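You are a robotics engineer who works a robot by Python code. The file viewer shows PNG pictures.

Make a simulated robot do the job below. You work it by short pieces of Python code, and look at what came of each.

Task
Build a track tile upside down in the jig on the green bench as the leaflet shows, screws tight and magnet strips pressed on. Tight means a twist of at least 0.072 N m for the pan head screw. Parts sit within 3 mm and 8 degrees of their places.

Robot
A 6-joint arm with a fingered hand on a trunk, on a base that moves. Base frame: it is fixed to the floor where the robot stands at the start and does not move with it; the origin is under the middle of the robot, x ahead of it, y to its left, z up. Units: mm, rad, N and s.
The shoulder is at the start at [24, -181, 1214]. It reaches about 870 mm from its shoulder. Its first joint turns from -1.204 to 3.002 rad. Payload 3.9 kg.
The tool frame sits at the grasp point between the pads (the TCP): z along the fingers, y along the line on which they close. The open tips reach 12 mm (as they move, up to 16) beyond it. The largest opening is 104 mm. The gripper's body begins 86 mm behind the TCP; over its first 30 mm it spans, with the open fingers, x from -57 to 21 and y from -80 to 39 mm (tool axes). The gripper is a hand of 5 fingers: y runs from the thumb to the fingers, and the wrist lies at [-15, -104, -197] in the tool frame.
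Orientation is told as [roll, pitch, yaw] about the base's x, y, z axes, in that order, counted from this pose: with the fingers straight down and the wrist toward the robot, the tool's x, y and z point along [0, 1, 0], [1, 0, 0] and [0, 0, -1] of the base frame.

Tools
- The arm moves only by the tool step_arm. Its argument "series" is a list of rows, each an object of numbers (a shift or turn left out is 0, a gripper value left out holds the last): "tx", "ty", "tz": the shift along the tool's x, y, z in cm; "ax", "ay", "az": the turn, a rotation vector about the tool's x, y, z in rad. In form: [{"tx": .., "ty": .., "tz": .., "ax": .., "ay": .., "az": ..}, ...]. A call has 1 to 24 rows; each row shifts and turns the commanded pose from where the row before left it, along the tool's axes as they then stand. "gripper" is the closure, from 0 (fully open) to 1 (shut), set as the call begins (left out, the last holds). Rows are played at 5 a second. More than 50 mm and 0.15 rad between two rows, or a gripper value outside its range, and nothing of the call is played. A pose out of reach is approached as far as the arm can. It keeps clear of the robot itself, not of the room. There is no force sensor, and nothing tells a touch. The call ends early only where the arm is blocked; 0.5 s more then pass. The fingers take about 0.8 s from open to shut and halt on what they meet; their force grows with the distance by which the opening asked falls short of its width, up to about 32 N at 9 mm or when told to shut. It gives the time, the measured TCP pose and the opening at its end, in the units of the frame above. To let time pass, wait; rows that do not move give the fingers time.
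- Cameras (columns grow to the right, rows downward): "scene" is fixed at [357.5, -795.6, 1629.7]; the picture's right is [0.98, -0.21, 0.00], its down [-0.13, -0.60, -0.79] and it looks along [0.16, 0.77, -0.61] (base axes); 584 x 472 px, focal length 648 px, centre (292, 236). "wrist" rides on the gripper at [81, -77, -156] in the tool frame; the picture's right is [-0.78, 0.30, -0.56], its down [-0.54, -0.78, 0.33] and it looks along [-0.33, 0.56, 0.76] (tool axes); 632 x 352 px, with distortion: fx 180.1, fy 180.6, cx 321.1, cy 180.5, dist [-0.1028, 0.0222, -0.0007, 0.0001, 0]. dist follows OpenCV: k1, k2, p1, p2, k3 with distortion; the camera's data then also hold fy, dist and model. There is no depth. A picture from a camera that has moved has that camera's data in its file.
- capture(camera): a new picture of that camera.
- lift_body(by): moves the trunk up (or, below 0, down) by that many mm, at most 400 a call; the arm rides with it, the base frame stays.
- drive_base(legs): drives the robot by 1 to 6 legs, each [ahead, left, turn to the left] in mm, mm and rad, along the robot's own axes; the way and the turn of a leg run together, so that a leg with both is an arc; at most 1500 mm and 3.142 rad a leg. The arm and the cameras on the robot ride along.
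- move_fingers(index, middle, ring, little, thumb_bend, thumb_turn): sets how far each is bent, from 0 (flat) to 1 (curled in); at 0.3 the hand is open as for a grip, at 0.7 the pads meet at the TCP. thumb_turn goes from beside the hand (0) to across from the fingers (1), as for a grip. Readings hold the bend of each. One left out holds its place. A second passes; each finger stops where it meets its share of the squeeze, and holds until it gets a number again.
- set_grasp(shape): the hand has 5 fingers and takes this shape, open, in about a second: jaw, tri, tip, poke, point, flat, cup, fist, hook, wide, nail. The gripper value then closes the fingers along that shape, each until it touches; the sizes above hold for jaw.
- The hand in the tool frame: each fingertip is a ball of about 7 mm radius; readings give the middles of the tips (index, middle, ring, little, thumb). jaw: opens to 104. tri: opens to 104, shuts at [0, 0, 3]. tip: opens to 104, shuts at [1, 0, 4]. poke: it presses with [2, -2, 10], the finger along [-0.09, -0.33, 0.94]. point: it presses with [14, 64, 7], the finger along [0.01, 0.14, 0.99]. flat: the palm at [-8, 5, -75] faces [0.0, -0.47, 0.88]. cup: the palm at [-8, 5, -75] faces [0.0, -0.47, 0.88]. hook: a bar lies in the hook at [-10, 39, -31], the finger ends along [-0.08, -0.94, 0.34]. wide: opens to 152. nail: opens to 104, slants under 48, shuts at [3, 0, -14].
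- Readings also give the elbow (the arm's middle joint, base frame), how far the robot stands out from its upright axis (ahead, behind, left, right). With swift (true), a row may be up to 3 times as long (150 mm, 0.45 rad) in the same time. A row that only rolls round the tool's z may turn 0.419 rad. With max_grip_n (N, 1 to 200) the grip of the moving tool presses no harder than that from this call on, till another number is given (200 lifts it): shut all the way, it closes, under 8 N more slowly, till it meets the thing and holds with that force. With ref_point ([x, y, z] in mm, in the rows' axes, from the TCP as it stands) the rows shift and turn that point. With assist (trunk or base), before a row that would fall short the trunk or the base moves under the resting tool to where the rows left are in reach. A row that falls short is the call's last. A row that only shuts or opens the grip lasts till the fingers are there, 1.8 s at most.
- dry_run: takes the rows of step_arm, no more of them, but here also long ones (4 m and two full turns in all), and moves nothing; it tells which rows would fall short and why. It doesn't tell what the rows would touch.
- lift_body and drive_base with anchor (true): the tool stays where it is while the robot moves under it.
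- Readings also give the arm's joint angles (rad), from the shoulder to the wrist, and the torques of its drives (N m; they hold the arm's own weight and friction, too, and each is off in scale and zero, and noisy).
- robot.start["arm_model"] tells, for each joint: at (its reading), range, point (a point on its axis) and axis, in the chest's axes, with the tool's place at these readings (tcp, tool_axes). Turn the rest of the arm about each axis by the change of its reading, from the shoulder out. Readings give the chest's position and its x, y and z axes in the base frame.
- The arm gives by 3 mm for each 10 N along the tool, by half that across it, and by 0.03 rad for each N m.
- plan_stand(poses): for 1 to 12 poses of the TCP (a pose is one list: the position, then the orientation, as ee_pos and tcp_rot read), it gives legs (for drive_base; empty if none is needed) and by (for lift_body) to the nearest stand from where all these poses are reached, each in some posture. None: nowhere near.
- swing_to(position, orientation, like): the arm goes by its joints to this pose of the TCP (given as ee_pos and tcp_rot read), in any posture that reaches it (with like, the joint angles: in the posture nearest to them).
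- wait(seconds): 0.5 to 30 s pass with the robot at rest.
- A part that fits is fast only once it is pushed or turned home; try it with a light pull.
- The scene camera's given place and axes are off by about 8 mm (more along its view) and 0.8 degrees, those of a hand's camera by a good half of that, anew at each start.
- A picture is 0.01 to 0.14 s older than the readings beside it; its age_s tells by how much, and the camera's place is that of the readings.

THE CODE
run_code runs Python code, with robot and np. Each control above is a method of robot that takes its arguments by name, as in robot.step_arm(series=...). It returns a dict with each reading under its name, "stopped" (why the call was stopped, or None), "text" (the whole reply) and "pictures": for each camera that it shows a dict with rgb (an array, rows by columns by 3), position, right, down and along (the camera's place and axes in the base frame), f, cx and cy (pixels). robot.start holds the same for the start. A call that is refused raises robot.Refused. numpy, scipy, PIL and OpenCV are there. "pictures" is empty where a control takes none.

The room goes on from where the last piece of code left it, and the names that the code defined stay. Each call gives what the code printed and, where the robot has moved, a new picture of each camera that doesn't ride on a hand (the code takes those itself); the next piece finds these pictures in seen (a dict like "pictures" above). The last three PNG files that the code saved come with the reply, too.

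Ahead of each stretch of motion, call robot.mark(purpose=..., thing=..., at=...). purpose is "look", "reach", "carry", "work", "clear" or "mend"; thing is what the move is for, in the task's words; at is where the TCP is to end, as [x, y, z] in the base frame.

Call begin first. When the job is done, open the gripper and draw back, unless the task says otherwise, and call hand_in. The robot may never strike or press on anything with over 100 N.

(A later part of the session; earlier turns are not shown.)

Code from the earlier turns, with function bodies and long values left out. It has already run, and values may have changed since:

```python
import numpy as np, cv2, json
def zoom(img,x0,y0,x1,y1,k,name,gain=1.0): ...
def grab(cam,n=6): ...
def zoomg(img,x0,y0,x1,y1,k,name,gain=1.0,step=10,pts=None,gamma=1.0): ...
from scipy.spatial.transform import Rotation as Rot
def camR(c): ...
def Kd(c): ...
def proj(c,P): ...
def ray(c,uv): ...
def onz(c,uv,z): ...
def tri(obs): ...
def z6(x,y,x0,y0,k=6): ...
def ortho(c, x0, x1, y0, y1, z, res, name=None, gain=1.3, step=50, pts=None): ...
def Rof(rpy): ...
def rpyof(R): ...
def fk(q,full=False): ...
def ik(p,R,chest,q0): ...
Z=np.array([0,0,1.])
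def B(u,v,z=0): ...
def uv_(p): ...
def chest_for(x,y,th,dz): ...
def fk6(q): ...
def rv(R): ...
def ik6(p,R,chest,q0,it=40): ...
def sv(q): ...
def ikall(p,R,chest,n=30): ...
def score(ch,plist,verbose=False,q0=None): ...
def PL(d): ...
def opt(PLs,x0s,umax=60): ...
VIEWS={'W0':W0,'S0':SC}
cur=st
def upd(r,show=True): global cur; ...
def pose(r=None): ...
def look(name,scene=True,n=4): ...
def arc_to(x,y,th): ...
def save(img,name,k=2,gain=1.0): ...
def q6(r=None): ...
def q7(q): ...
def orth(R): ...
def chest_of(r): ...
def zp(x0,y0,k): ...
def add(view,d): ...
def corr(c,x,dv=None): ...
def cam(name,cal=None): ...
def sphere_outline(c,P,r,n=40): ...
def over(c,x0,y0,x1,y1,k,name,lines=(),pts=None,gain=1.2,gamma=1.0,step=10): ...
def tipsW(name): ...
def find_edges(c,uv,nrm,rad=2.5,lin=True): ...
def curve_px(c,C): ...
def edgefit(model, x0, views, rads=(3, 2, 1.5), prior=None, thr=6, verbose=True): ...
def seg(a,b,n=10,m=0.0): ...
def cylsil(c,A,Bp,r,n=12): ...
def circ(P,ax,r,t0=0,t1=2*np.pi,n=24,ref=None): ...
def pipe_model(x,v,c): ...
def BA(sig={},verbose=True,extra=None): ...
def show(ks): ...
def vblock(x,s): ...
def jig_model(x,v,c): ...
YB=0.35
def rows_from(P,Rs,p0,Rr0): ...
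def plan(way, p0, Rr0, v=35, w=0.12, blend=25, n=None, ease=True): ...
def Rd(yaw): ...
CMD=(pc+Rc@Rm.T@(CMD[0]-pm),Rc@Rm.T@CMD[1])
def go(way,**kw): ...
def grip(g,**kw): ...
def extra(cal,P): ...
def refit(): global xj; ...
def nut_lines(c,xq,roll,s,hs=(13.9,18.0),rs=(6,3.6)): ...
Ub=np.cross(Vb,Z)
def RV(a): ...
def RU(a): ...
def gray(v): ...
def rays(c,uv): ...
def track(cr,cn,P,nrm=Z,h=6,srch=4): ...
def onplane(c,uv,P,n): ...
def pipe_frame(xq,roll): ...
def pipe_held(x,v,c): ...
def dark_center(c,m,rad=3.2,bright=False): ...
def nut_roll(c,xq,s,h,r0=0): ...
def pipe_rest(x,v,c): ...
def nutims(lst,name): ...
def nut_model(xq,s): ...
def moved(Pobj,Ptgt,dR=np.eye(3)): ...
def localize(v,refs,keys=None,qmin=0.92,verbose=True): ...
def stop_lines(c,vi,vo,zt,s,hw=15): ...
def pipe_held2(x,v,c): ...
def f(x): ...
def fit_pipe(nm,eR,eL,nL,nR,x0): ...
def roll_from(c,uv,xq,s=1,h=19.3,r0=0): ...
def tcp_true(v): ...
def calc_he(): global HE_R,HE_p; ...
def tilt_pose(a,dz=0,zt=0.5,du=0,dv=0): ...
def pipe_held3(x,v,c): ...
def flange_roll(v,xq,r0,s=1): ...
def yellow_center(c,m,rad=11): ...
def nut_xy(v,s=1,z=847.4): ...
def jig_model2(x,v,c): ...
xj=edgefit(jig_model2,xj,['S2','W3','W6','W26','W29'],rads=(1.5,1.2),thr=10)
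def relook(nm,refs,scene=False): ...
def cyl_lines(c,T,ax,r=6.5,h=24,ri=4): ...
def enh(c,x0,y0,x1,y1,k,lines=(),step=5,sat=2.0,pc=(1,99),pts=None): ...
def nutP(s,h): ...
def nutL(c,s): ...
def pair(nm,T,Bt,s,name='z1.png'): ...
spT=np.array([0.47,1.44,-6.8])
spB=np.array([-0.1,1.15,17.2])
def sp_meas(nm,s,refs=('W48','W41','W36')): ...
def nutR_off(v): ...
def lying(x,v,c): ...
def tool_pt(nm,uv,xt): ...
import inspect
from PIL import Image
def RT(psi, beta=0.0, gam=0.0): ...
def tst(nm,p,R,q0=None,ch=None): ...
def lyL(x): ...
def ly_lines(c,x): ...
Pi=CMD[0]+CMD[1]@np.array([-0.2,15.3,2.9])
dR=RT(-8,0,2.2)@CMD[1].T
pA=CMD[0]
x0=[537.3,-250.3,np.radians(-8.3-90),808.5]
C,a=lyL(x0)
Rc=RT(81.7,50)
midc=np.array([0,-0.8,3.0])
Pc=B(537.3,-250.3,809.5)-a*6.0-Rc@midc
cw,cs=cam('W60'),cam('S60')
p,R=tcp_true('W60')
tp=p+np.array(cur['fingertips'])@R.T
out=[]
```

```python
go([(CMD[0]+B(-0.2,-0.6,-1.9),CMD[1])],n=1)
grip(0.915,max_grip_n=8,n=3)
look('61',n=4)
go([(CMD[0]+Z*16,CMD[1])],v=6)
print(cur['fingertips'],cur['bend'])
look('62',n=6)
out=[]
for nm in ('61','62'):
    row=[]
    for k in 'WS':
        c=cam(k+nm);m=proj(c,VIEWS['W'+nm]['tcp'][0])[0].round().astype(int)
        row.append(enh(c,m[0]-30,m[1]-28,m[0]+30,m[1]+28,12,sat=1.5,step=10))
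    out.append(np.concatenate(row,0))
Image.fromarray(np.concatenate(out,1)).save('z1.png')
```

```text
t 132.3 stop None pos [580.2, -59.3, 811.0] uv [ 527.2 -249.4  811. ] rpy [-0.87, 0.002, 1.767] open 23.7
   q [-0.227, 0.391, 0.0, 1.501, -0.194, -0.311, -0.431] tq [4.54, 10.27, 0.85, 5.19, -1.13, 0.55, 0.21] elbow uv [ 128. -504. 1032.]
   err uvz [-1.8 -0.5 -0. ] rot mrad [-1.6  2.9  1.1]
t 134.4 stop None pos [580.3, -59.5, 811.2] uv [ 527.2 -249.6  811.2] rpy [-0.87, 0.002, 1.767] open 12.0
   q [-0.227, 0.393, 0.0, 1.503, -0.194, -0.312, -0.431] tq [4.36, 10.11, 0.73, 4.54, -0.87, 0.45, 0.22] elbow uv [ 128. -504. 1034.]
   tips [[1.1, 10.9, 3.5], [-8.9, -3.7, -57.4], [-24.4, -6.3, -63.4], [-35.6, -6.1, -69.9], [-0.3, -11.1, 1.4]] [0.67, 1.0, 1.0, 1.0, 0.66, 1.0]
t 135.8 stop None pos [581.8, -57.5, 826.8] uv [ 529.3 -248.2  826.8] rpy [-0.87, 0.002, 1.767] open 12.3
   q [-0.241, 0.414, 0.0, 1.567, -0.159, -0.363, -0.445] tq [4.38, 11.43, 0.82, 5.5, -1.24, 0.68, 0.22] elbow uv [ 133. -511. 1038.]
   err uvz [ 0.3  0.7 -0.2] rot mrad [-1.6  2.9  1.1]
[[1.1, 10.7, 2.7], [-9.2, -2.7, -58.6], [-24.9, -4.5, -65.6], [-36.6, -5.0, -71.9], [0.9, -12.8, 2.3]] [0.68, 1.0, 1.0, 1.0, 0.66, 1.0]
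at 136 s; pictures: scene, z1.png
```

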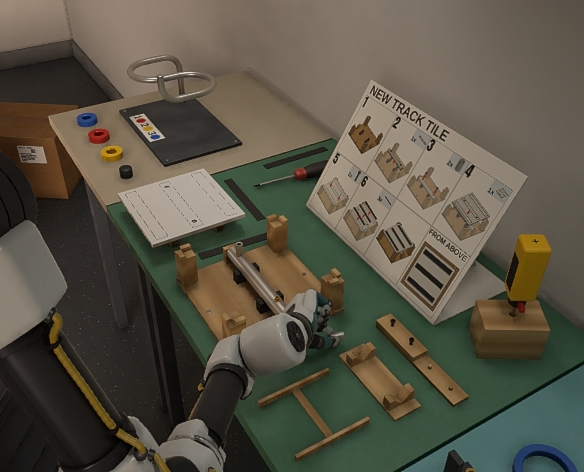

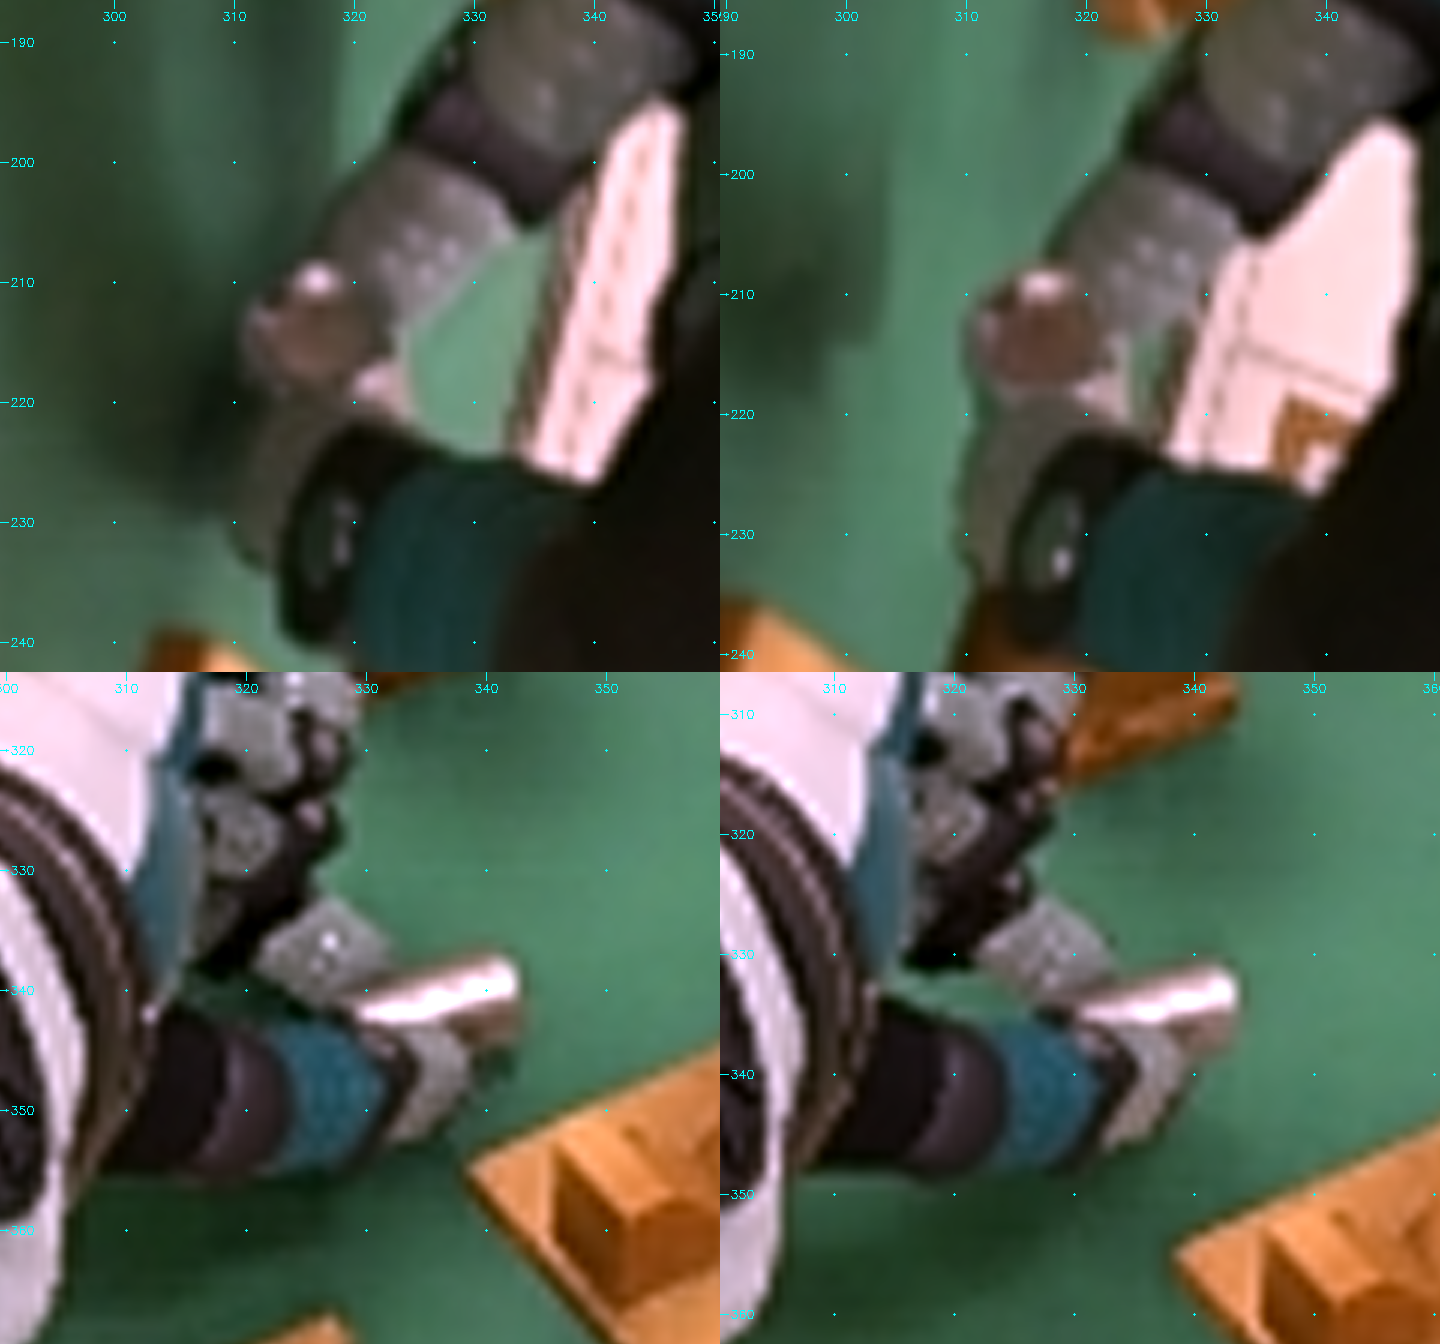

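```python
cw,cs=cam('W62'),cam('S62');p,R=tcp_true('W62')
def inh(x):
    a=Rot.from_rotvec([x[3],x[4],0]).as_matrix()@np.array([-0.643,0,0.766]);T=np.array(x[:3]);return T,a
def ycut(c,uv,y):
    o=R.T@(c['position']-p);d=R.T@ray(c,uv);return o+d*(y-o[1])/d[1]
print('top by wrist',ycut(cw,(316.0,213.5),-0.8),'far end by scene',ycut(cs,(341.7,334.4),-0.8))
T=ycut(cw,(316.0,213.5),-0.8);a_=np.array([-0.643,0,0.766])
out=[]
for c in (cw,cs):
    m=proj(c,p+R@(T+a_*12))[0].round().astype(int)
    L=cyl_lines(c,p+R@T,-R@a_)
    out.append(np.concatenate([enh(c,m[0]-18,m[1]-16,m[0]+18,m[1]+16,20,sat=1.5),enh(c,m[0]-18,m[1]-16,m[0]+18,m[1]+16,20,L,sat=1.5)],1))
Image.fromarray(np.concatenate(out,0)).save('z1.png')
for psi in (0,20,35): tst('stand',B(460,-238,824),RT(psi,-40))
```

```text
top by wrist [ 5.12 -0.8   2.84] far end by scene [-7.62 -0.8  21.56]
stand [ 460. -238.  824.] q [-0.4   0.5   1.67  0.05 -0.39  1.48] e0.0 sv47 elbow [ 123. -560. 1060.] wrist [ 356. -376.  965.] cam [ 383. -276.  996.]
stand [ 460. -238.  824.] q [-0.37  0.7   1.66  0.97 -0.38  0.6 ] e0.0 sv36 elbow [ 179. -578. 1092.] wrist [ 410. -403.  965.] cam [ 401. -300.  996.]
stand [ 460. -238.  824.] q [-0.25  0.8   1.53  1.56 -0.57 -0.03] e0.0 sv40 elbow [ 220. -569. 1109.] wrist [ 454. -411.  965.] cam [ 419. -313.  996.]
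at 136 s; pictures: z1.png
```

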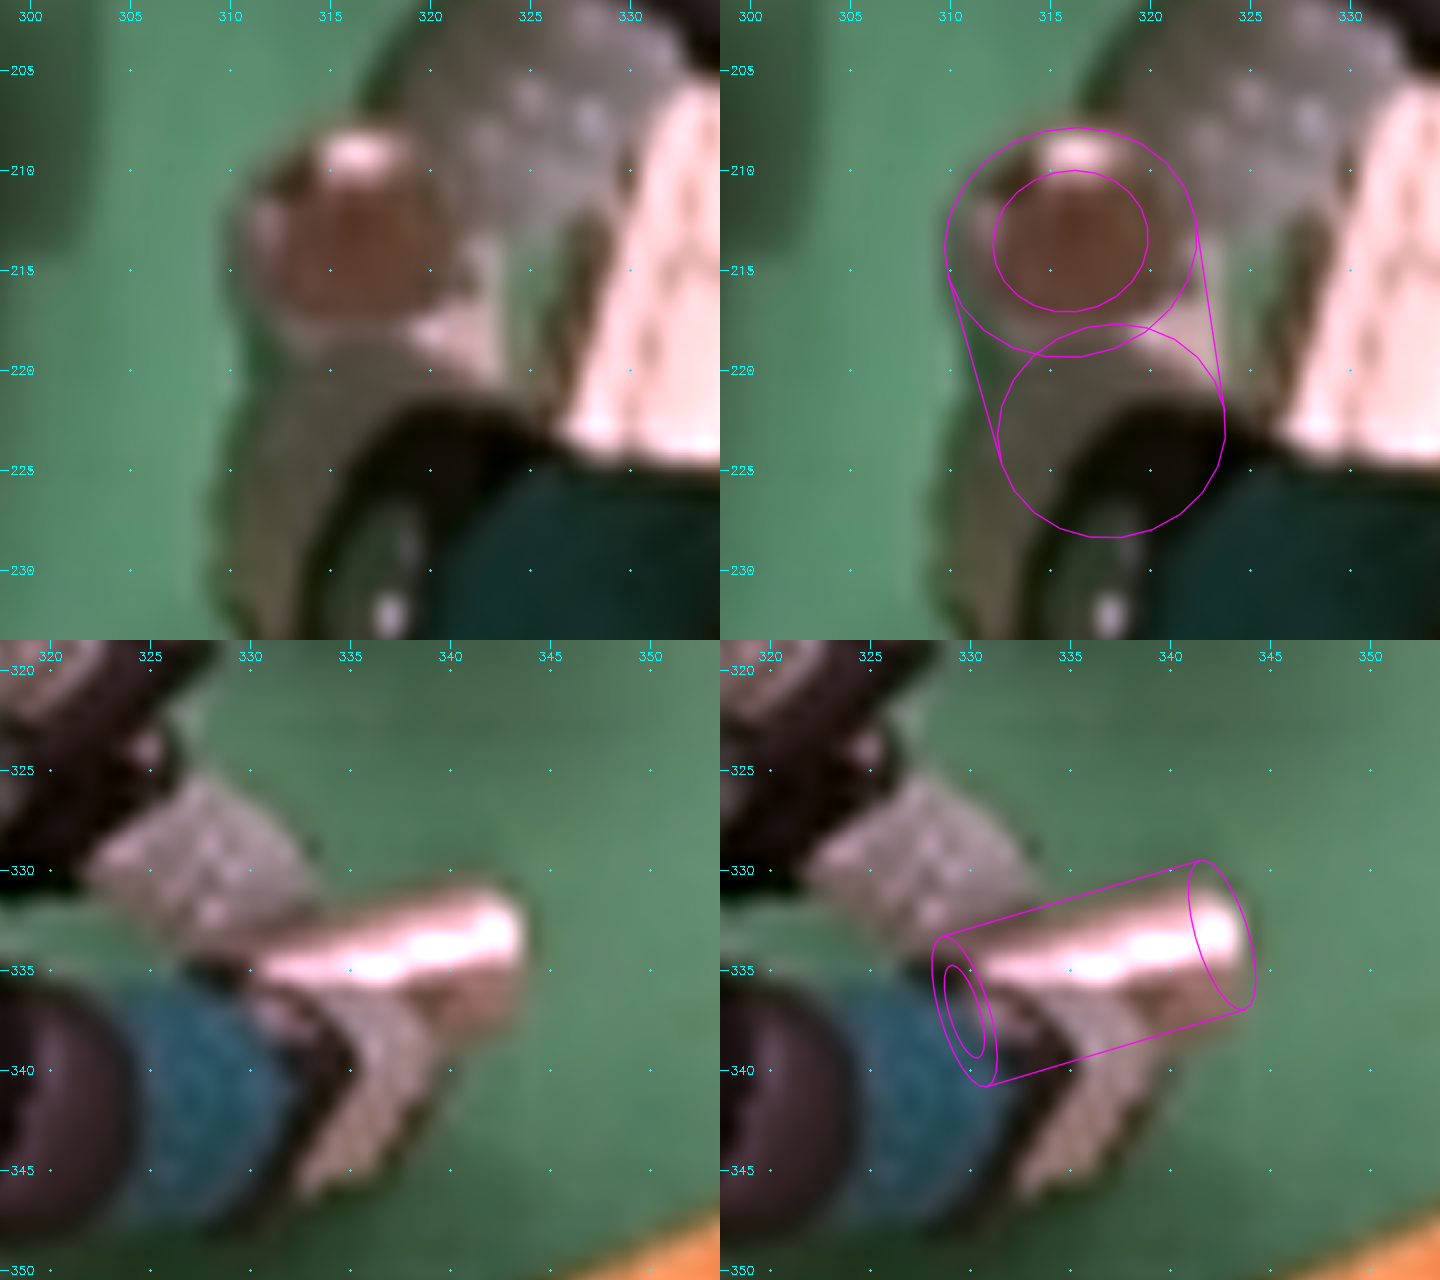

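```python
Rs=RT(5,-40);BtT=np.array([-8.9,-1,20.1])
Ps=B(462,-238,802)-Rs@BtT
robot.mark(purpose='mend',thing='fallen spacer',at=[float(x) for x in Ps])
go([(B(510,-246,852),RT(62,28)),(Ps+B(8,0,28),RT(14,-32)),(Ps+Z*4,Rs)],v=18,w=0.13,blend=15)
look('63',n=6);localize('W63',['W58','W48','W42','W37'])
cw,cs=cam('W63'),cam('S63');p,R=tcp_true('W63');print('true-cmd',uv_(p-CMD[0]),'bottom',uv_(p+R@BtT))
out=[]
for c in (cw,cs):
    m=proj(c,p+R@(T+a_*12))[0].round().astype(int)
    L=cyl_lines(c,p+R@(BtT-25*a_),-R@a_,h=25)
    out.append(np.concatenate([enh(c,m[0]-18,m[1]-16,m[0]+18,m[1]+16,20,sat=1.5),enh(c,m[0]-18,m[1]-16,m[0]+18,m[1]+16,20,L,sat=1.5)],1))
Image.fromarray(np.concatenate(out,0)).save('z1.png')
save(VIEWS['W63'],'w.png',2,1.2)
```

```text
t 139.9 stop None pos [519.2, -74.0, 828.1] uv [ 464.8 -242.9  828.1] rpy [0.697, 0.002, 0.434] open 11.8
   q [-0.41, 0.574, 0.0, 1.693, 0.258, -0.372, 1.3] tq [3.24, 12.65, 0.96, 4.69, -1.42, 0.74, 0.17] elbow uv [ 139. -571. 1072.]
   err uvz [1.3 1.1 1. ] rot mrad [-1.3  1.9  6.7]
loc W63 22 ['hole', 'blkFL', 'rkBL', 'rkBR'] rms 0.05 dv [-0.13 -0.06  0.96] [ 1.4  -1.46  0.57]
true-cmd [1.24 1.34 1.37] bottom [ 463.14 -236.7   807.37]
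at 140 s; pictures: scene, z1.png, w.png
```

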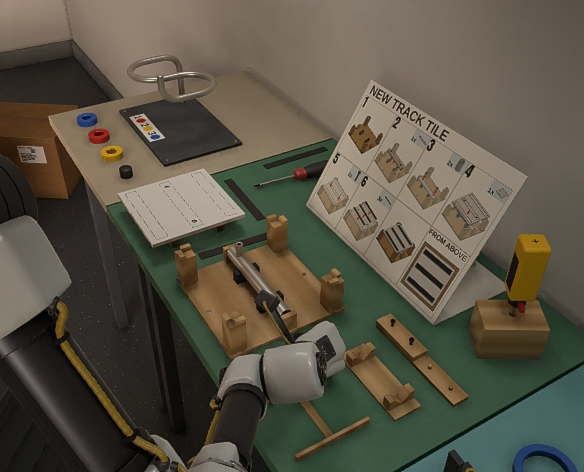

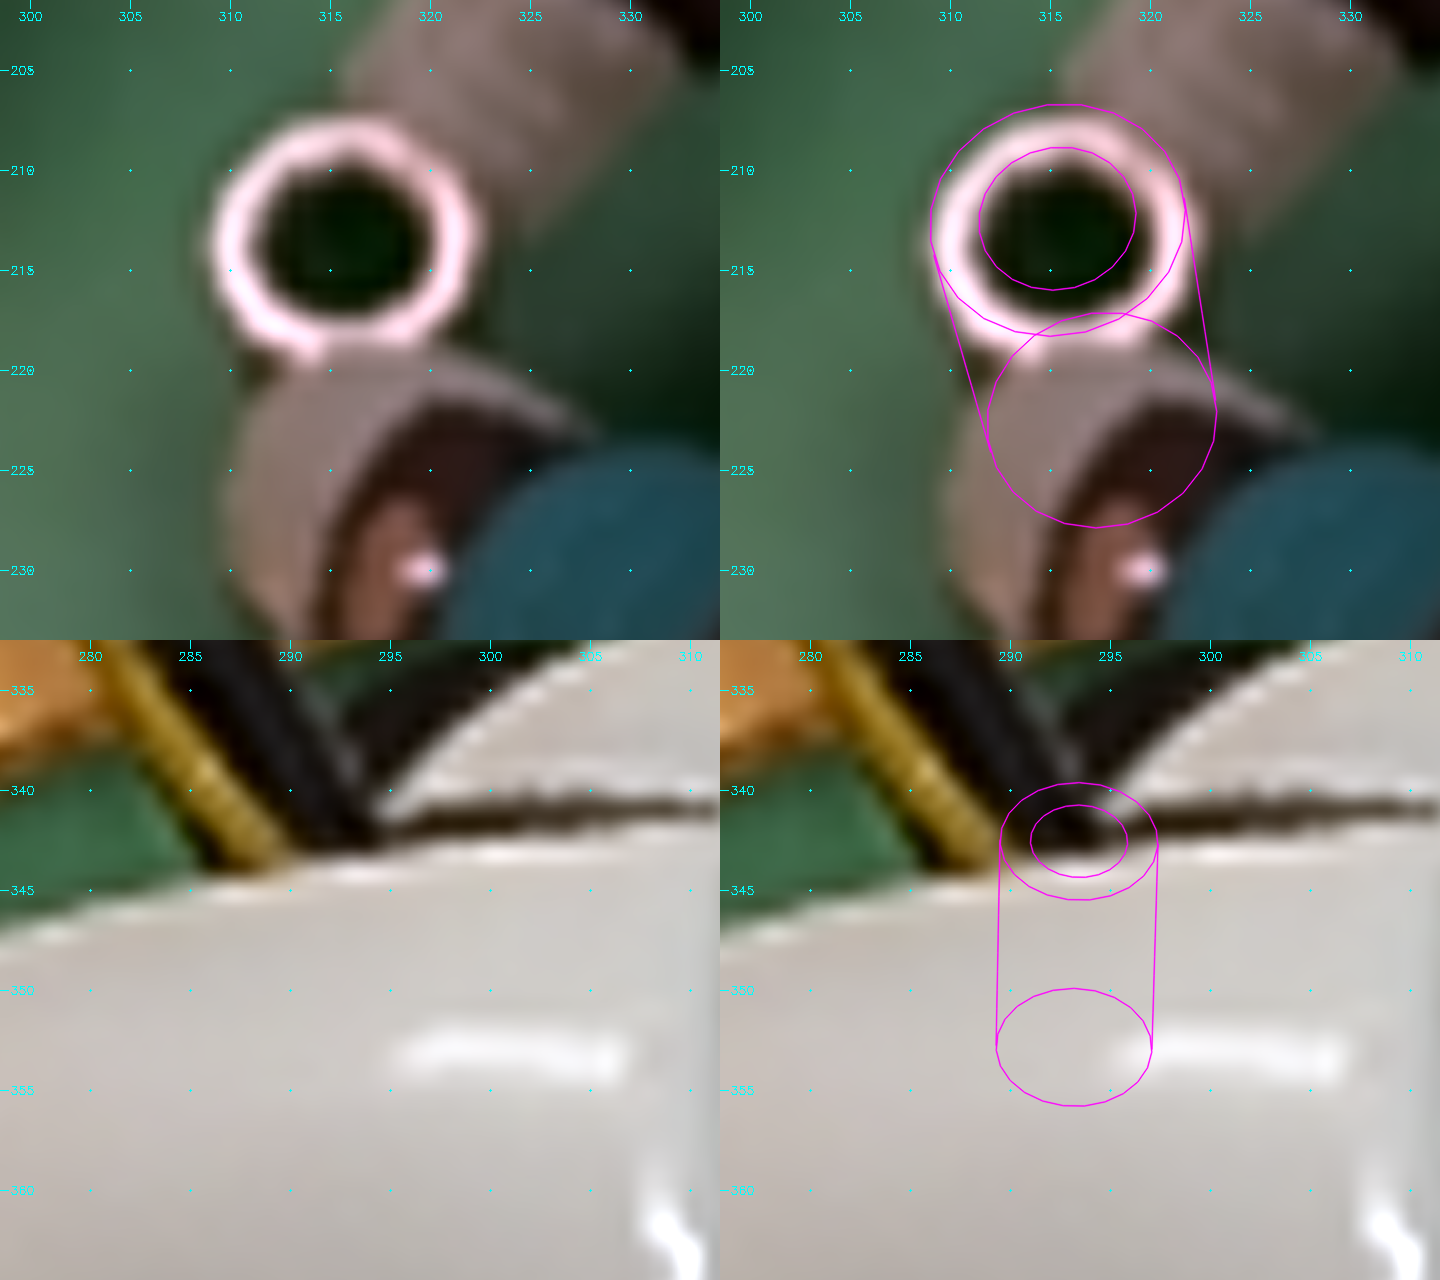

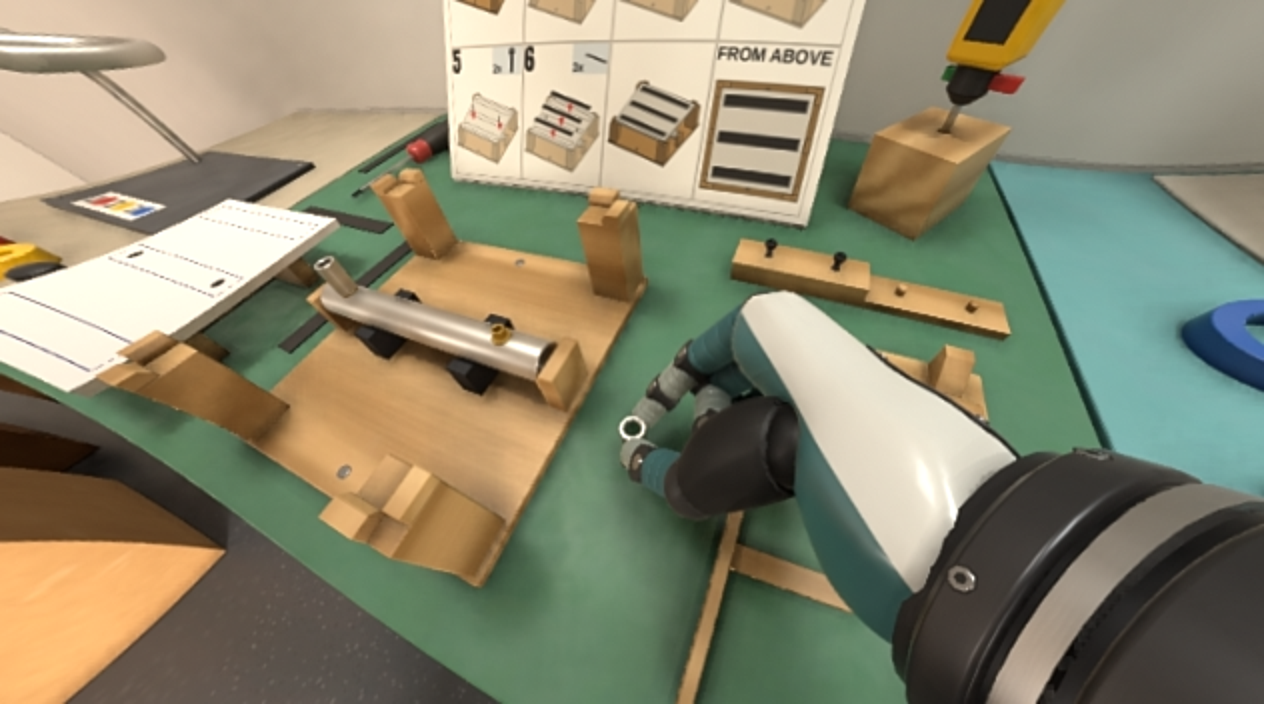

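```python
go([(CMD[0]+Z*-5.2,CMD[1])],v=3)
look('64',n=4);localize('W64',['W63']);p,R=tcp_true('W64');print('bottom',uv_(p+R@BtT))
cw=cam('W64');print('top px',dark_center(cw,(315.7,213.7),4.5))
grip(0.76,n=3)
look('65',n=4);cw=cam('W65');print('top px',dark_center(cw,(315.7,213.7),4.5))
out=[enh(cam(v),298,196,334,228,20,sat=1.5) for v in ('W64','W65')]
Image.fromarray(np.concatenate(out,1)).save('z1.png')
```

```text
t 141.0 stop None pos [517.7, -75.8, 824.0] uv [ 462.8 -244.1  824. ] rpy [0.697, 0.002, 0.434] open 11.6
   q [-0.408, 0.565, 0.0, 1.679, 0.264, -0.363, 1.285] tq [2.53, 12.02, 0.93, 4.47, -1.37, 0.84, 0.17] elbow uv [ 136. -572. 1072.]
   err uvz [-0.7 -0.1  2.1] rot mrad [-1.3  1.9  6.7]
loc W64 22 ['hole', 'blkFL', 'rkBL', 'rkBR'] rms 0.06 dv [1.05 0.45 0.06] [ 0.25 -0.67 -0.24]
bottom [ 461.95 -237.95  802.84]
top px [315.54 213.4 ]
t 142.4 stop None pos [517.5, -76.3, 823.7] uv [ 462.4 -244.5  823.7] rpy [0.697, 0.002, 0.434] open 26.5
   q [-0.41, 0.565, 0.0, 1.679, 0.264, -0.361, 1.285] tq [2.86, 12.82, 0.95, 4.69, -1.31, 0.76, 0.15] elbow uv [ 136. -572. 1072.]
   tips [[1.2, 19.4, 4.2], [-8.2, -3.2, -48.7], [-25.3, -6.9, -56.0], [-36.3, -7.7, -62.1], [-0.1, -20.6, 2.2]] [0.6, 0.93, 0.96, 0.97, 0.59, 1.0]
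top px [315.89 213.67]
at 142 s; pictures: scene, z1.png
```

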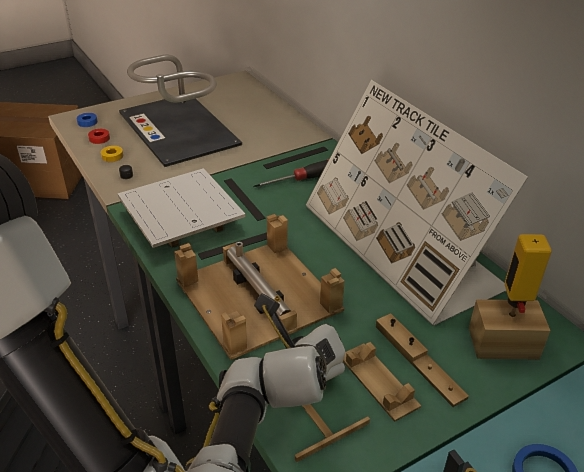

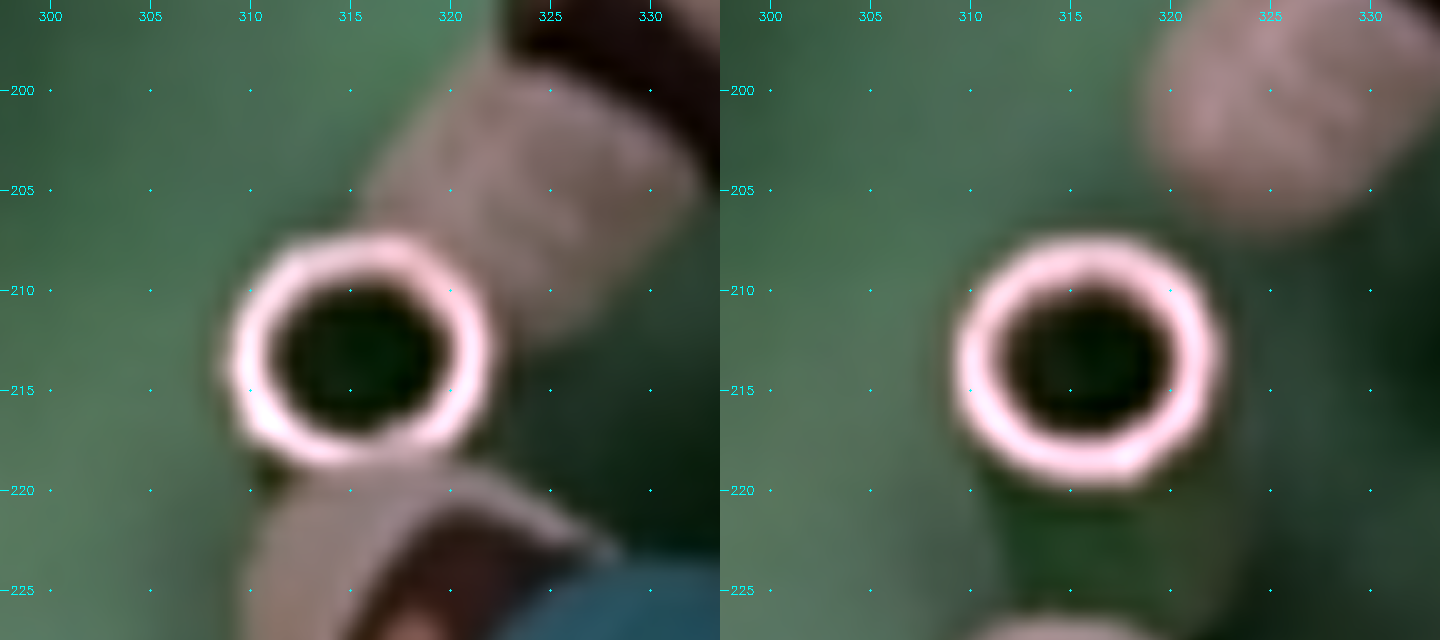

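```python
localize('W65',['W64','W63'],verbose=False);cw=cam('W65');Tsp=onz(cw,dark_center(cw,(315.7,213.7),4.5),827);print(uv_(Tsp))
Rv=Rd(YB)
Pg=Tsp-Rv@np.array([0.3,1.0,-7.3])
robot.mark(purpose='mend',thing='second spacer',at=[float(x) for x in Pg])
go([(CMD[0]+B(0,-2,14),RT(4,-36)),(Pg+Z*26,Rv)],v=14,w=0.14,blend=8)
upd(robot.set_grasp(shape='tri'))
look('66',n=6);localize('W66',['W58','W63','W48','W42'])
cw,cs=cam('W66'),cam('S66');p,R=tcp_true('W66');print('true-cmd',uv_(p-CMD[0]))
mw=dark_center(cw,proj(cw,Tsp)[0],3.6);ms=dark_center(cs,proj(cs,Tsp)[0],2.2)
print(uv_(tri([(cw,mw),(cs,ms),(cam('W65'),dark_center(cam('W65'),(315.7,213.7),4.5))])[0]),uv_(onz(cw,mw,827)))
out=[]
for c in (cw,cs):
    m=proj(c,Tsp-Z*12)[0].round().astype(int)
    out.append(enh(c,m[0]-18,m[1]-16,m[0]+18,m[1]+16,20,cyl_lines(c,Tsp,Z,h=25),sat=1.5))
Image.fromarray(np.concatenate(out,1)).save('z1.png')
```

```text
[ 460.66 -239.29  827.  ]
t 145.1 stop None pos [514.3, -73.2, 845.0] uv [ 460.4 -240.5  845. ] rpy [-0.001, 0.002, 0.355] open 26.5
   q [-0.119, 0.276, 0.0, 1.777, -0.248, -1.255, 0.963] tq [6.68, 7.33, 1.09, 5.3, -1.92, 0.46, 0.16] elbow uv [ 123. -458. 1015.]
   err uvz [ 0.8 -0.9 -0.7] rot mrad [-1.  2.  5.]
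t 146.0 stop None pos [514.3, -73.2, 845.1] uv [ 460.4 -240.5  845.1] rpy [0.0, 0.002, 0.355] open 96.1
   q [-0.119, 0.276, 0.0, 1.777, -0.248, -1.255, 0.963] tq [6.42, 8.58, 0.55, 5.55, -1.82, 0.39, 0.19] elbow uv [ 123. -458. 1015.]
loc W66 12 ['rkBL'] rms 0.04 dv [-0.24 -0.19 -0.33] [ 0.17  0.31 -0.49]
true-cmd [ 0.89 -0.92 -0.86]
[ 461.49 -238.68  825.02] [ 460.24 -237.69  827.  ]
at 146 s; pictures: scene, z1.png
```

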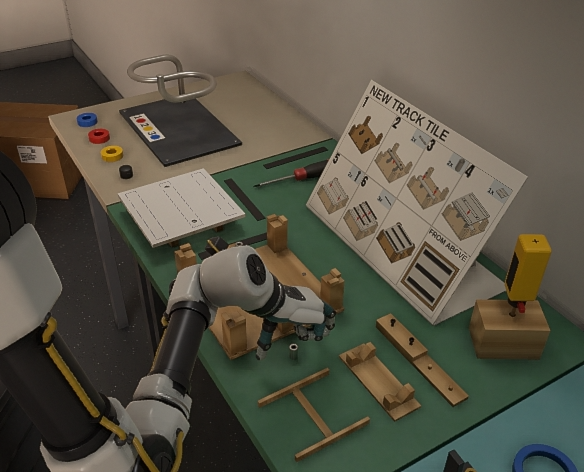

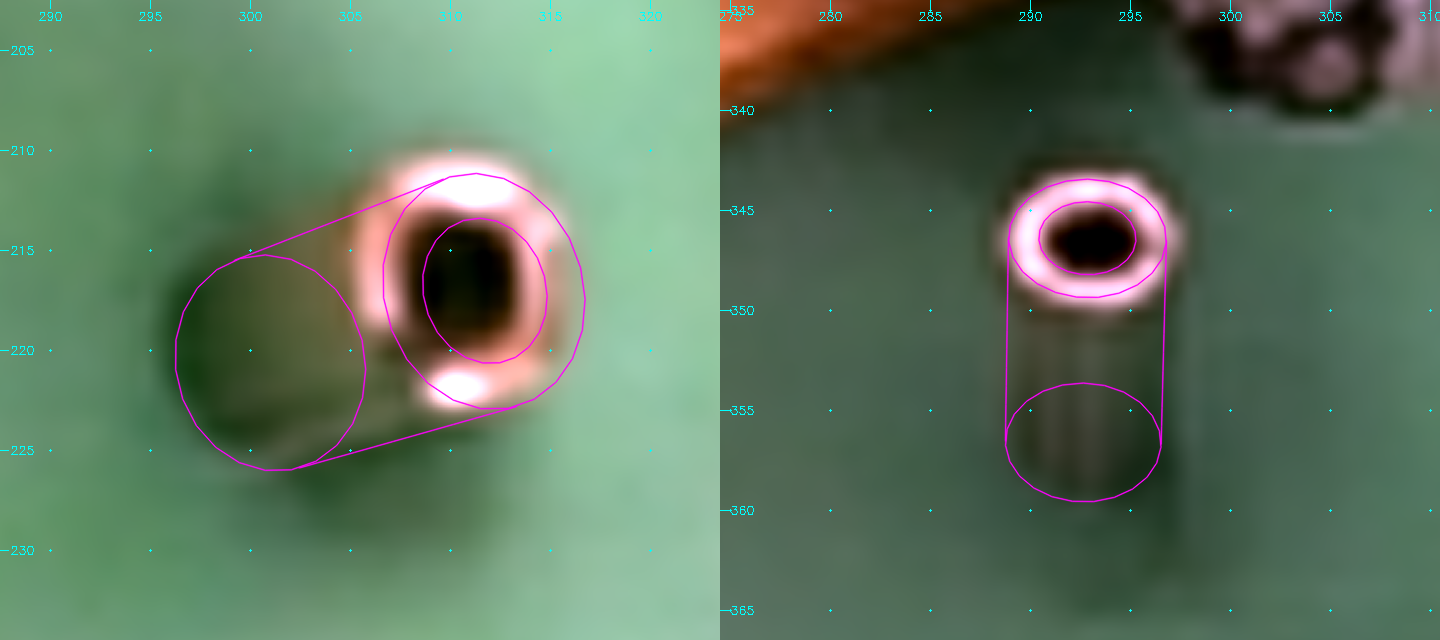

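```python
Tsp=B(461.5,-238.7,825.1);Pg=Tsp-Rv@np.array([0.3,1.0,-7.3])
go([(Pg,Rv)],v=10,gripper=0.78)
look('67',n=6);localize('W67',['W66','W58','W63'])
cw,cs=cam('W67'),cam('S67');p,R=tcp_true('W67');print('true-cmd',uv_(p-CMD[0]))
mw=dark_center(cw,proj(cw,Tsp)[0],3.8);ms=dark_center(cs,proj(cs,Tsp)[0],2.2)
T2=tri([(cw,mw),(cs,ms)])[0];print(uv_(T2),'in tool',R.T@(T2-p),R.T@(Tsp-p),cur['fingertips'])
out=[]
for c in (cw,cs):
    m=proj(c,Tsp-Z*12)[0].round().astype(int)
    out.append(enh(c,m[0]-24,m[1]-22,m[0]+24,m[1]+22,15,cyl_lines(c,Tsp,Z,h=24),sat=1.5))
Image.fromarray(np.concatenate(out,1)).save('z1.png')
```

```text
t 147.6 stop None pos [513.6, -71.7, 818.1] uv [ 460.3 -238.9  818.1] rpy [0.0, 0.002, 0.355] open 26.2
   q [-0.113, 0.25, 0.0, 1.684, -0.279, -1.171, 0.983] tq [5.95, 7.08, 0.97, 5.36, -1.83, 0.4, 0.19] elbow uv [ 115. -450. 1017.]
   err uvz [-0.2  0.1  0.3] rot mrad [-0.  2.  5.]
loc W67 11 ['rkBL'] rms 0.05 dv [ 0.01 -0.68  0.78] [-0.31 -1.26 -0.39]
true-cmd [0.6  0.34 0.11]
[ 461.6  -238.41  824.9 ] in tool [ 0.25  0.5  -6.99] [-0.04  0.4  -7.19] [[8.5, 19.7, 4.8], [-9.1, 19.3, 4.2], [-25.2, -6.5, -54.6], [-36.3, -7.7, -62.1], [-0.5, -21.2, 2.9]]
at 148 s; pictures: scene, z1.png
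```

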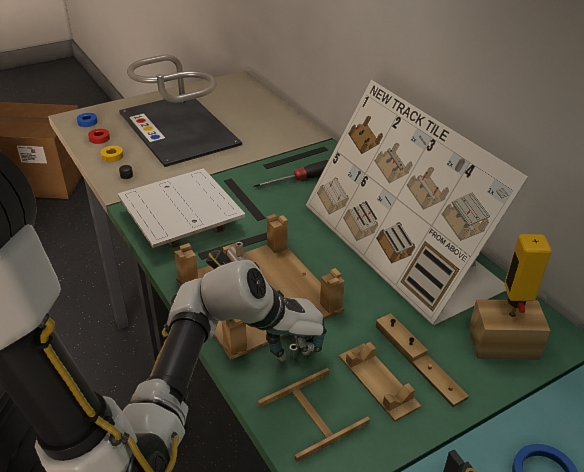

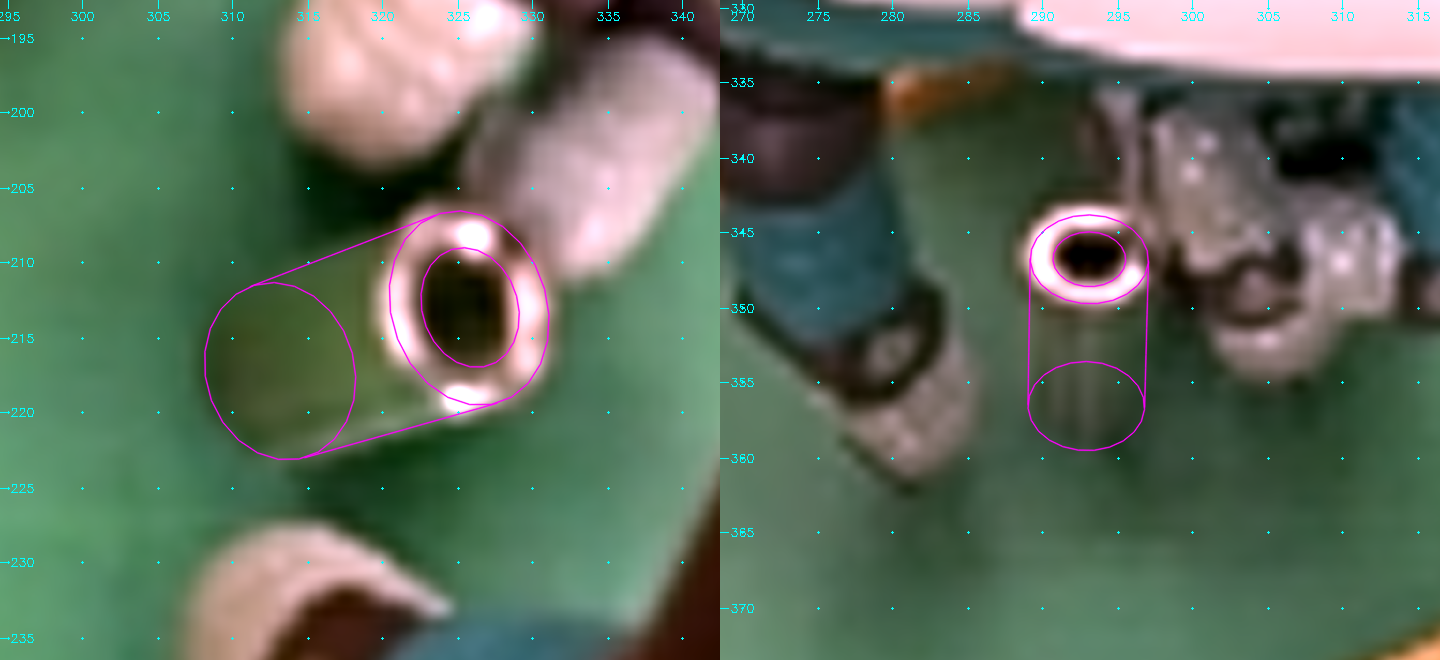

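```python
grip(0.94,max_grip_n=8,n=3)
go([(CMD[0]+Z*14,CMD[1])],v=7)
print(cur['fingertips'])
look('68',n=8);localize('W68',['W67','W66','W58'])
cw,cs=cam('W68'),cam('S68');p,R=tcp_true('W68');print('true-cmd',uv_(p-CMD[0]))
Tq=p+R@spT
mw=dark_center(cw,proj(cw,Tq)[0],3.8);ms=dark_center(cs,proj(cs,Tq)[0],2.2)
T2=tri([(cw,mw),(cs,ms)])[0];print(uv_(T2),'in tool',R.T@(T2-p),mw,spT,spB)
out=[]
for c in (cw,cs):
    m=proj(c,T2-Z*12)[0].round().astype(int)
    out.append(np.concatenate([enh(c,m[0]-18,m[1]-16,m[0]+18,m[1]+16,20,sat=1.5),enh(c,m[0]-18,m[1]-16,m[0]+18,m[1]+16,20,cyl_lines(c,T2,-R[:,2],h=24),sat=1.5)],1))
Image.fromarray(np.concatenate(out,0)).save('z1.png')
```

```text
t 149.4 stop None pos [513.5, -71.9, 817.7] uv [ 460.1 -239.   817.7] rpy [-0.001, 0.002, 0.355] open 9.8
   q [-0.113, 0.25, 0.0, 1.684, -0.279, -1.169, 0.983] tq [6.64, 7.56, 0.76, 5.77, -1.8, 0.42, 0.16] elbow uv [ 115. -450. 1017.]
   tips [[8.6, 10.4, 4.2], [-9.0, 8.8, 2.4], [-24.5, -7.4, -61.7], [-36.1, -7.0, -68.5], [0.3, -10.8, 2.1]] [0.68, 0.69, 1.0, 1.0, 0.66, 1.0]
t 150.7 stop None pos [513.2, -70.5, 830.3] uv [ 460.3 -237.6  830.3] rpy [0.0, 0.002, 0.355] open 9.7
   q [-0.115, 0.26, 0.0, 1.726, -0.264, -1.211, 0.972] tq [6.84, 8.39, 0.84, 5.38, -1.72, 0.31, 0.16] elbow uv [ 123. -452. 1017.]
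   err uvz [-0.2  1.4 -1.5] rot mrad [-0.  2.  5.]
[[8.6, 10.4, 4.2], [-9.0, 8.8, 2.4], [-24.6, -4.9, -65.2], [-37.2, -6.1, -69.6], [0.3, -10.8, 2.1]]
loc W68 11 ['rkBL'] rms 0.04 dv [ 0.06 -0.27  0.52] [-0.17 -0.97 -0.21]
true-cmd [ 0.52 -0.06 -1.68]
[ 462.16 -238.96  838.18] in tool [ 0.09  1.16 -8.07] [326.   212.87] [ 0.47  1.44 -6.8 ] [-0.1   1.15 17.2 ]
at 151 s; pictures: scene, z1.png
```

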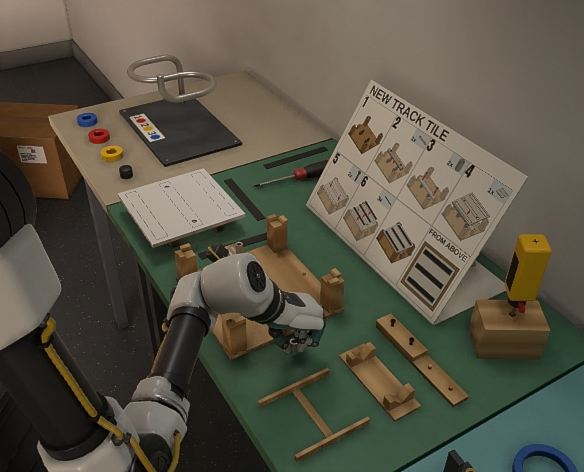

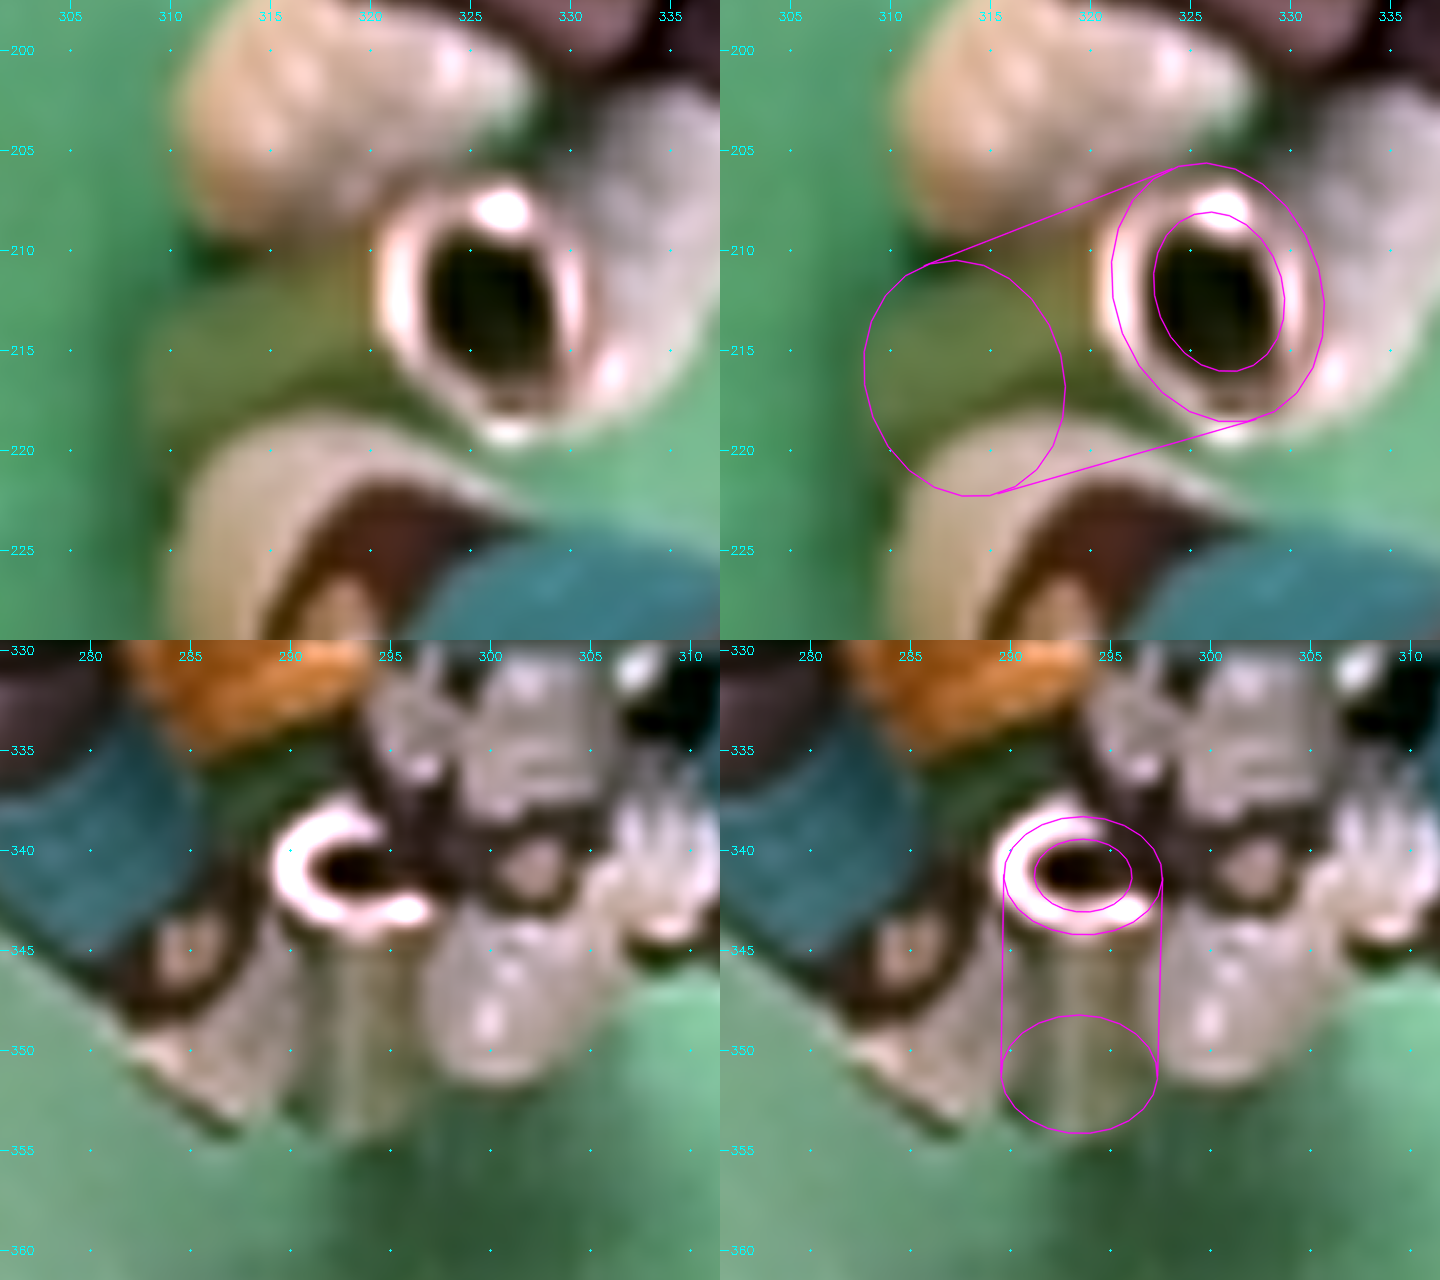

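```python
for v in ('W58','W63','W66','W67','W68'):
    try: print(v,nut_xy(v,-1))
    except Exception as e: print(v,e)
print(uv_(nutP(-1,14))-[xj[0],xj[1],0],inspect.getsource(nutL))
out=[]
for v in ('W58','W67','W68','W63'):
    c=cam(v);m=proj(c,nutP(-1,16))[0].round().astype(int)
    out.append(np.concatenate([enh(c,m[0]-18,m[1]-18,m[0]+18,m[1]+18,10,sat=1.2),enh(c,m[0]-18,m[1]-18,m[0]+18,m[1]+18,10,nutL(c,-1),sat=1.2)],0))
Image.fromarray(np.concatenate(out,1)).save('z1.png')
```

```text
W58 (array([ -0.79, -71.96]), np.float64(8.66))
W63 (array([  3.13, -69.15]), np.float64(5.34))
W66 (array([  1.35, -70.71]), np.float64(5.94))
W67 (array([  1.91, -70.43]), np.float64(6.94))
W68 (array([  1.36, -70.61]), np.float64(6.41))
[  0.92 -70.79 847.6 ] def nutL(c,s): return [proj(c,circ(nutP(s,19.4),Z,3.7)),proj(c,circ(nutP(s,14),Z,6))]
at 151 s; pictures: z1.png
```

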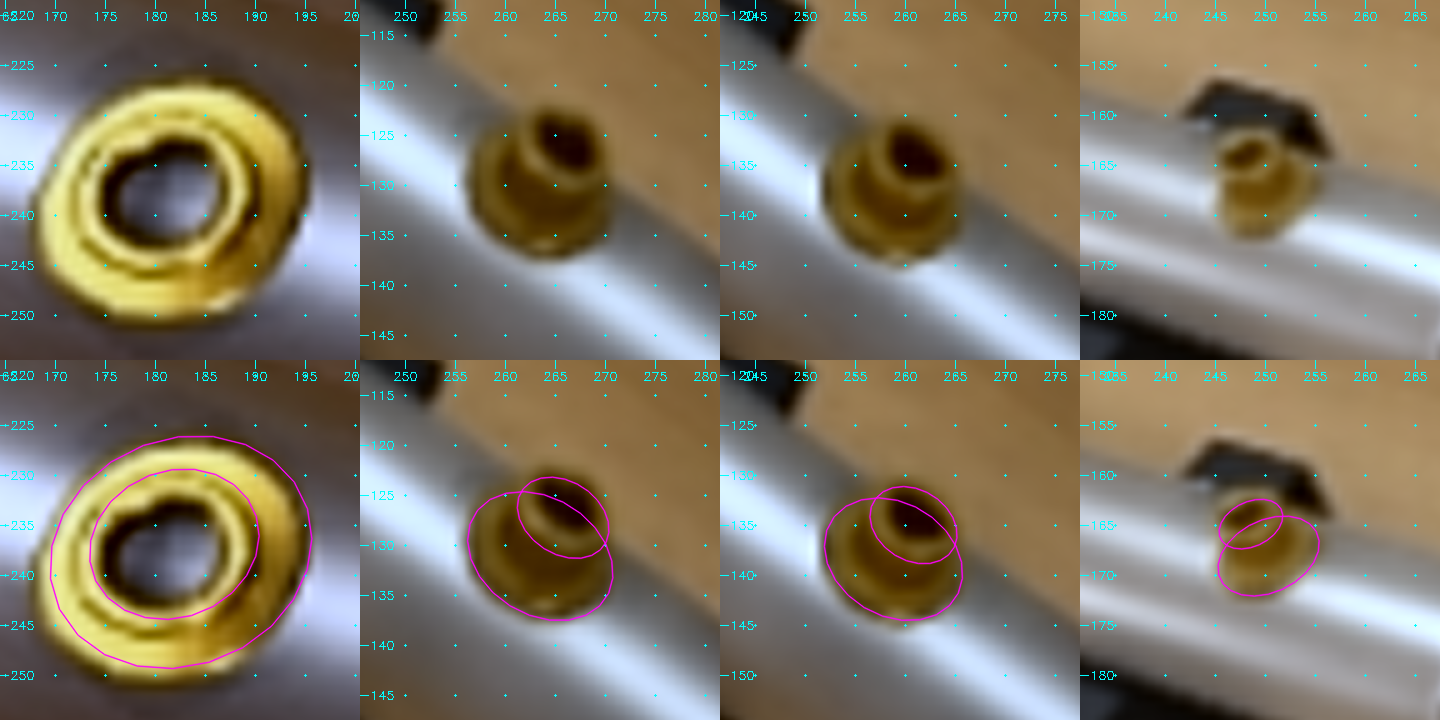

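```python
spT=np.array([0.4,0.6,-7.5]);spB=np.array([0.8,0.7,16.5])
Ph=nutP(-1,19.4+3.0)-Ub*0.2-Rv@spB
robot.mark(purpose='carry',thing='second spacer',at=[float(x) for x in Ph-Z*8.4])
go([(B(464,-232,876),Rv),(Ph+B(-2,-8,16),Rv),(Ph,Rv)],v=22,blend=14)
T_,B_=sp_meas('69',-1,('W68','W58','W48'))
pair('69',T_,B_,-1)
```

```text
t 153.6 stop None pos [504.0, 19.2, 871.6] uv [ 481.6 -150.   871.6] rpy [-0.001, 0.002, 0.355] open 9.7
   q [0.155, 0.106, 0.0, 1.597, -0.38, -1.319, 0.864] tq [9.79, 5.32, 1.01, 5.97, -1.68, 0.35, 0.16] elbow uv [ 137. -355. 1018.]
   err uvz [ 0.7 -0.9 -0.9] rot mrad [-1.  2.  5.]
track [ 0.9  -1.46 -0.57] top in tool [ 0.22 -0.89 -8.61] [325.86 214.07] top-nut [-1.11 -2.07  8.93] bottom-collar [ 0.73 -1.46  2.43]
at 154 s; pictures: scene, z1.png
```

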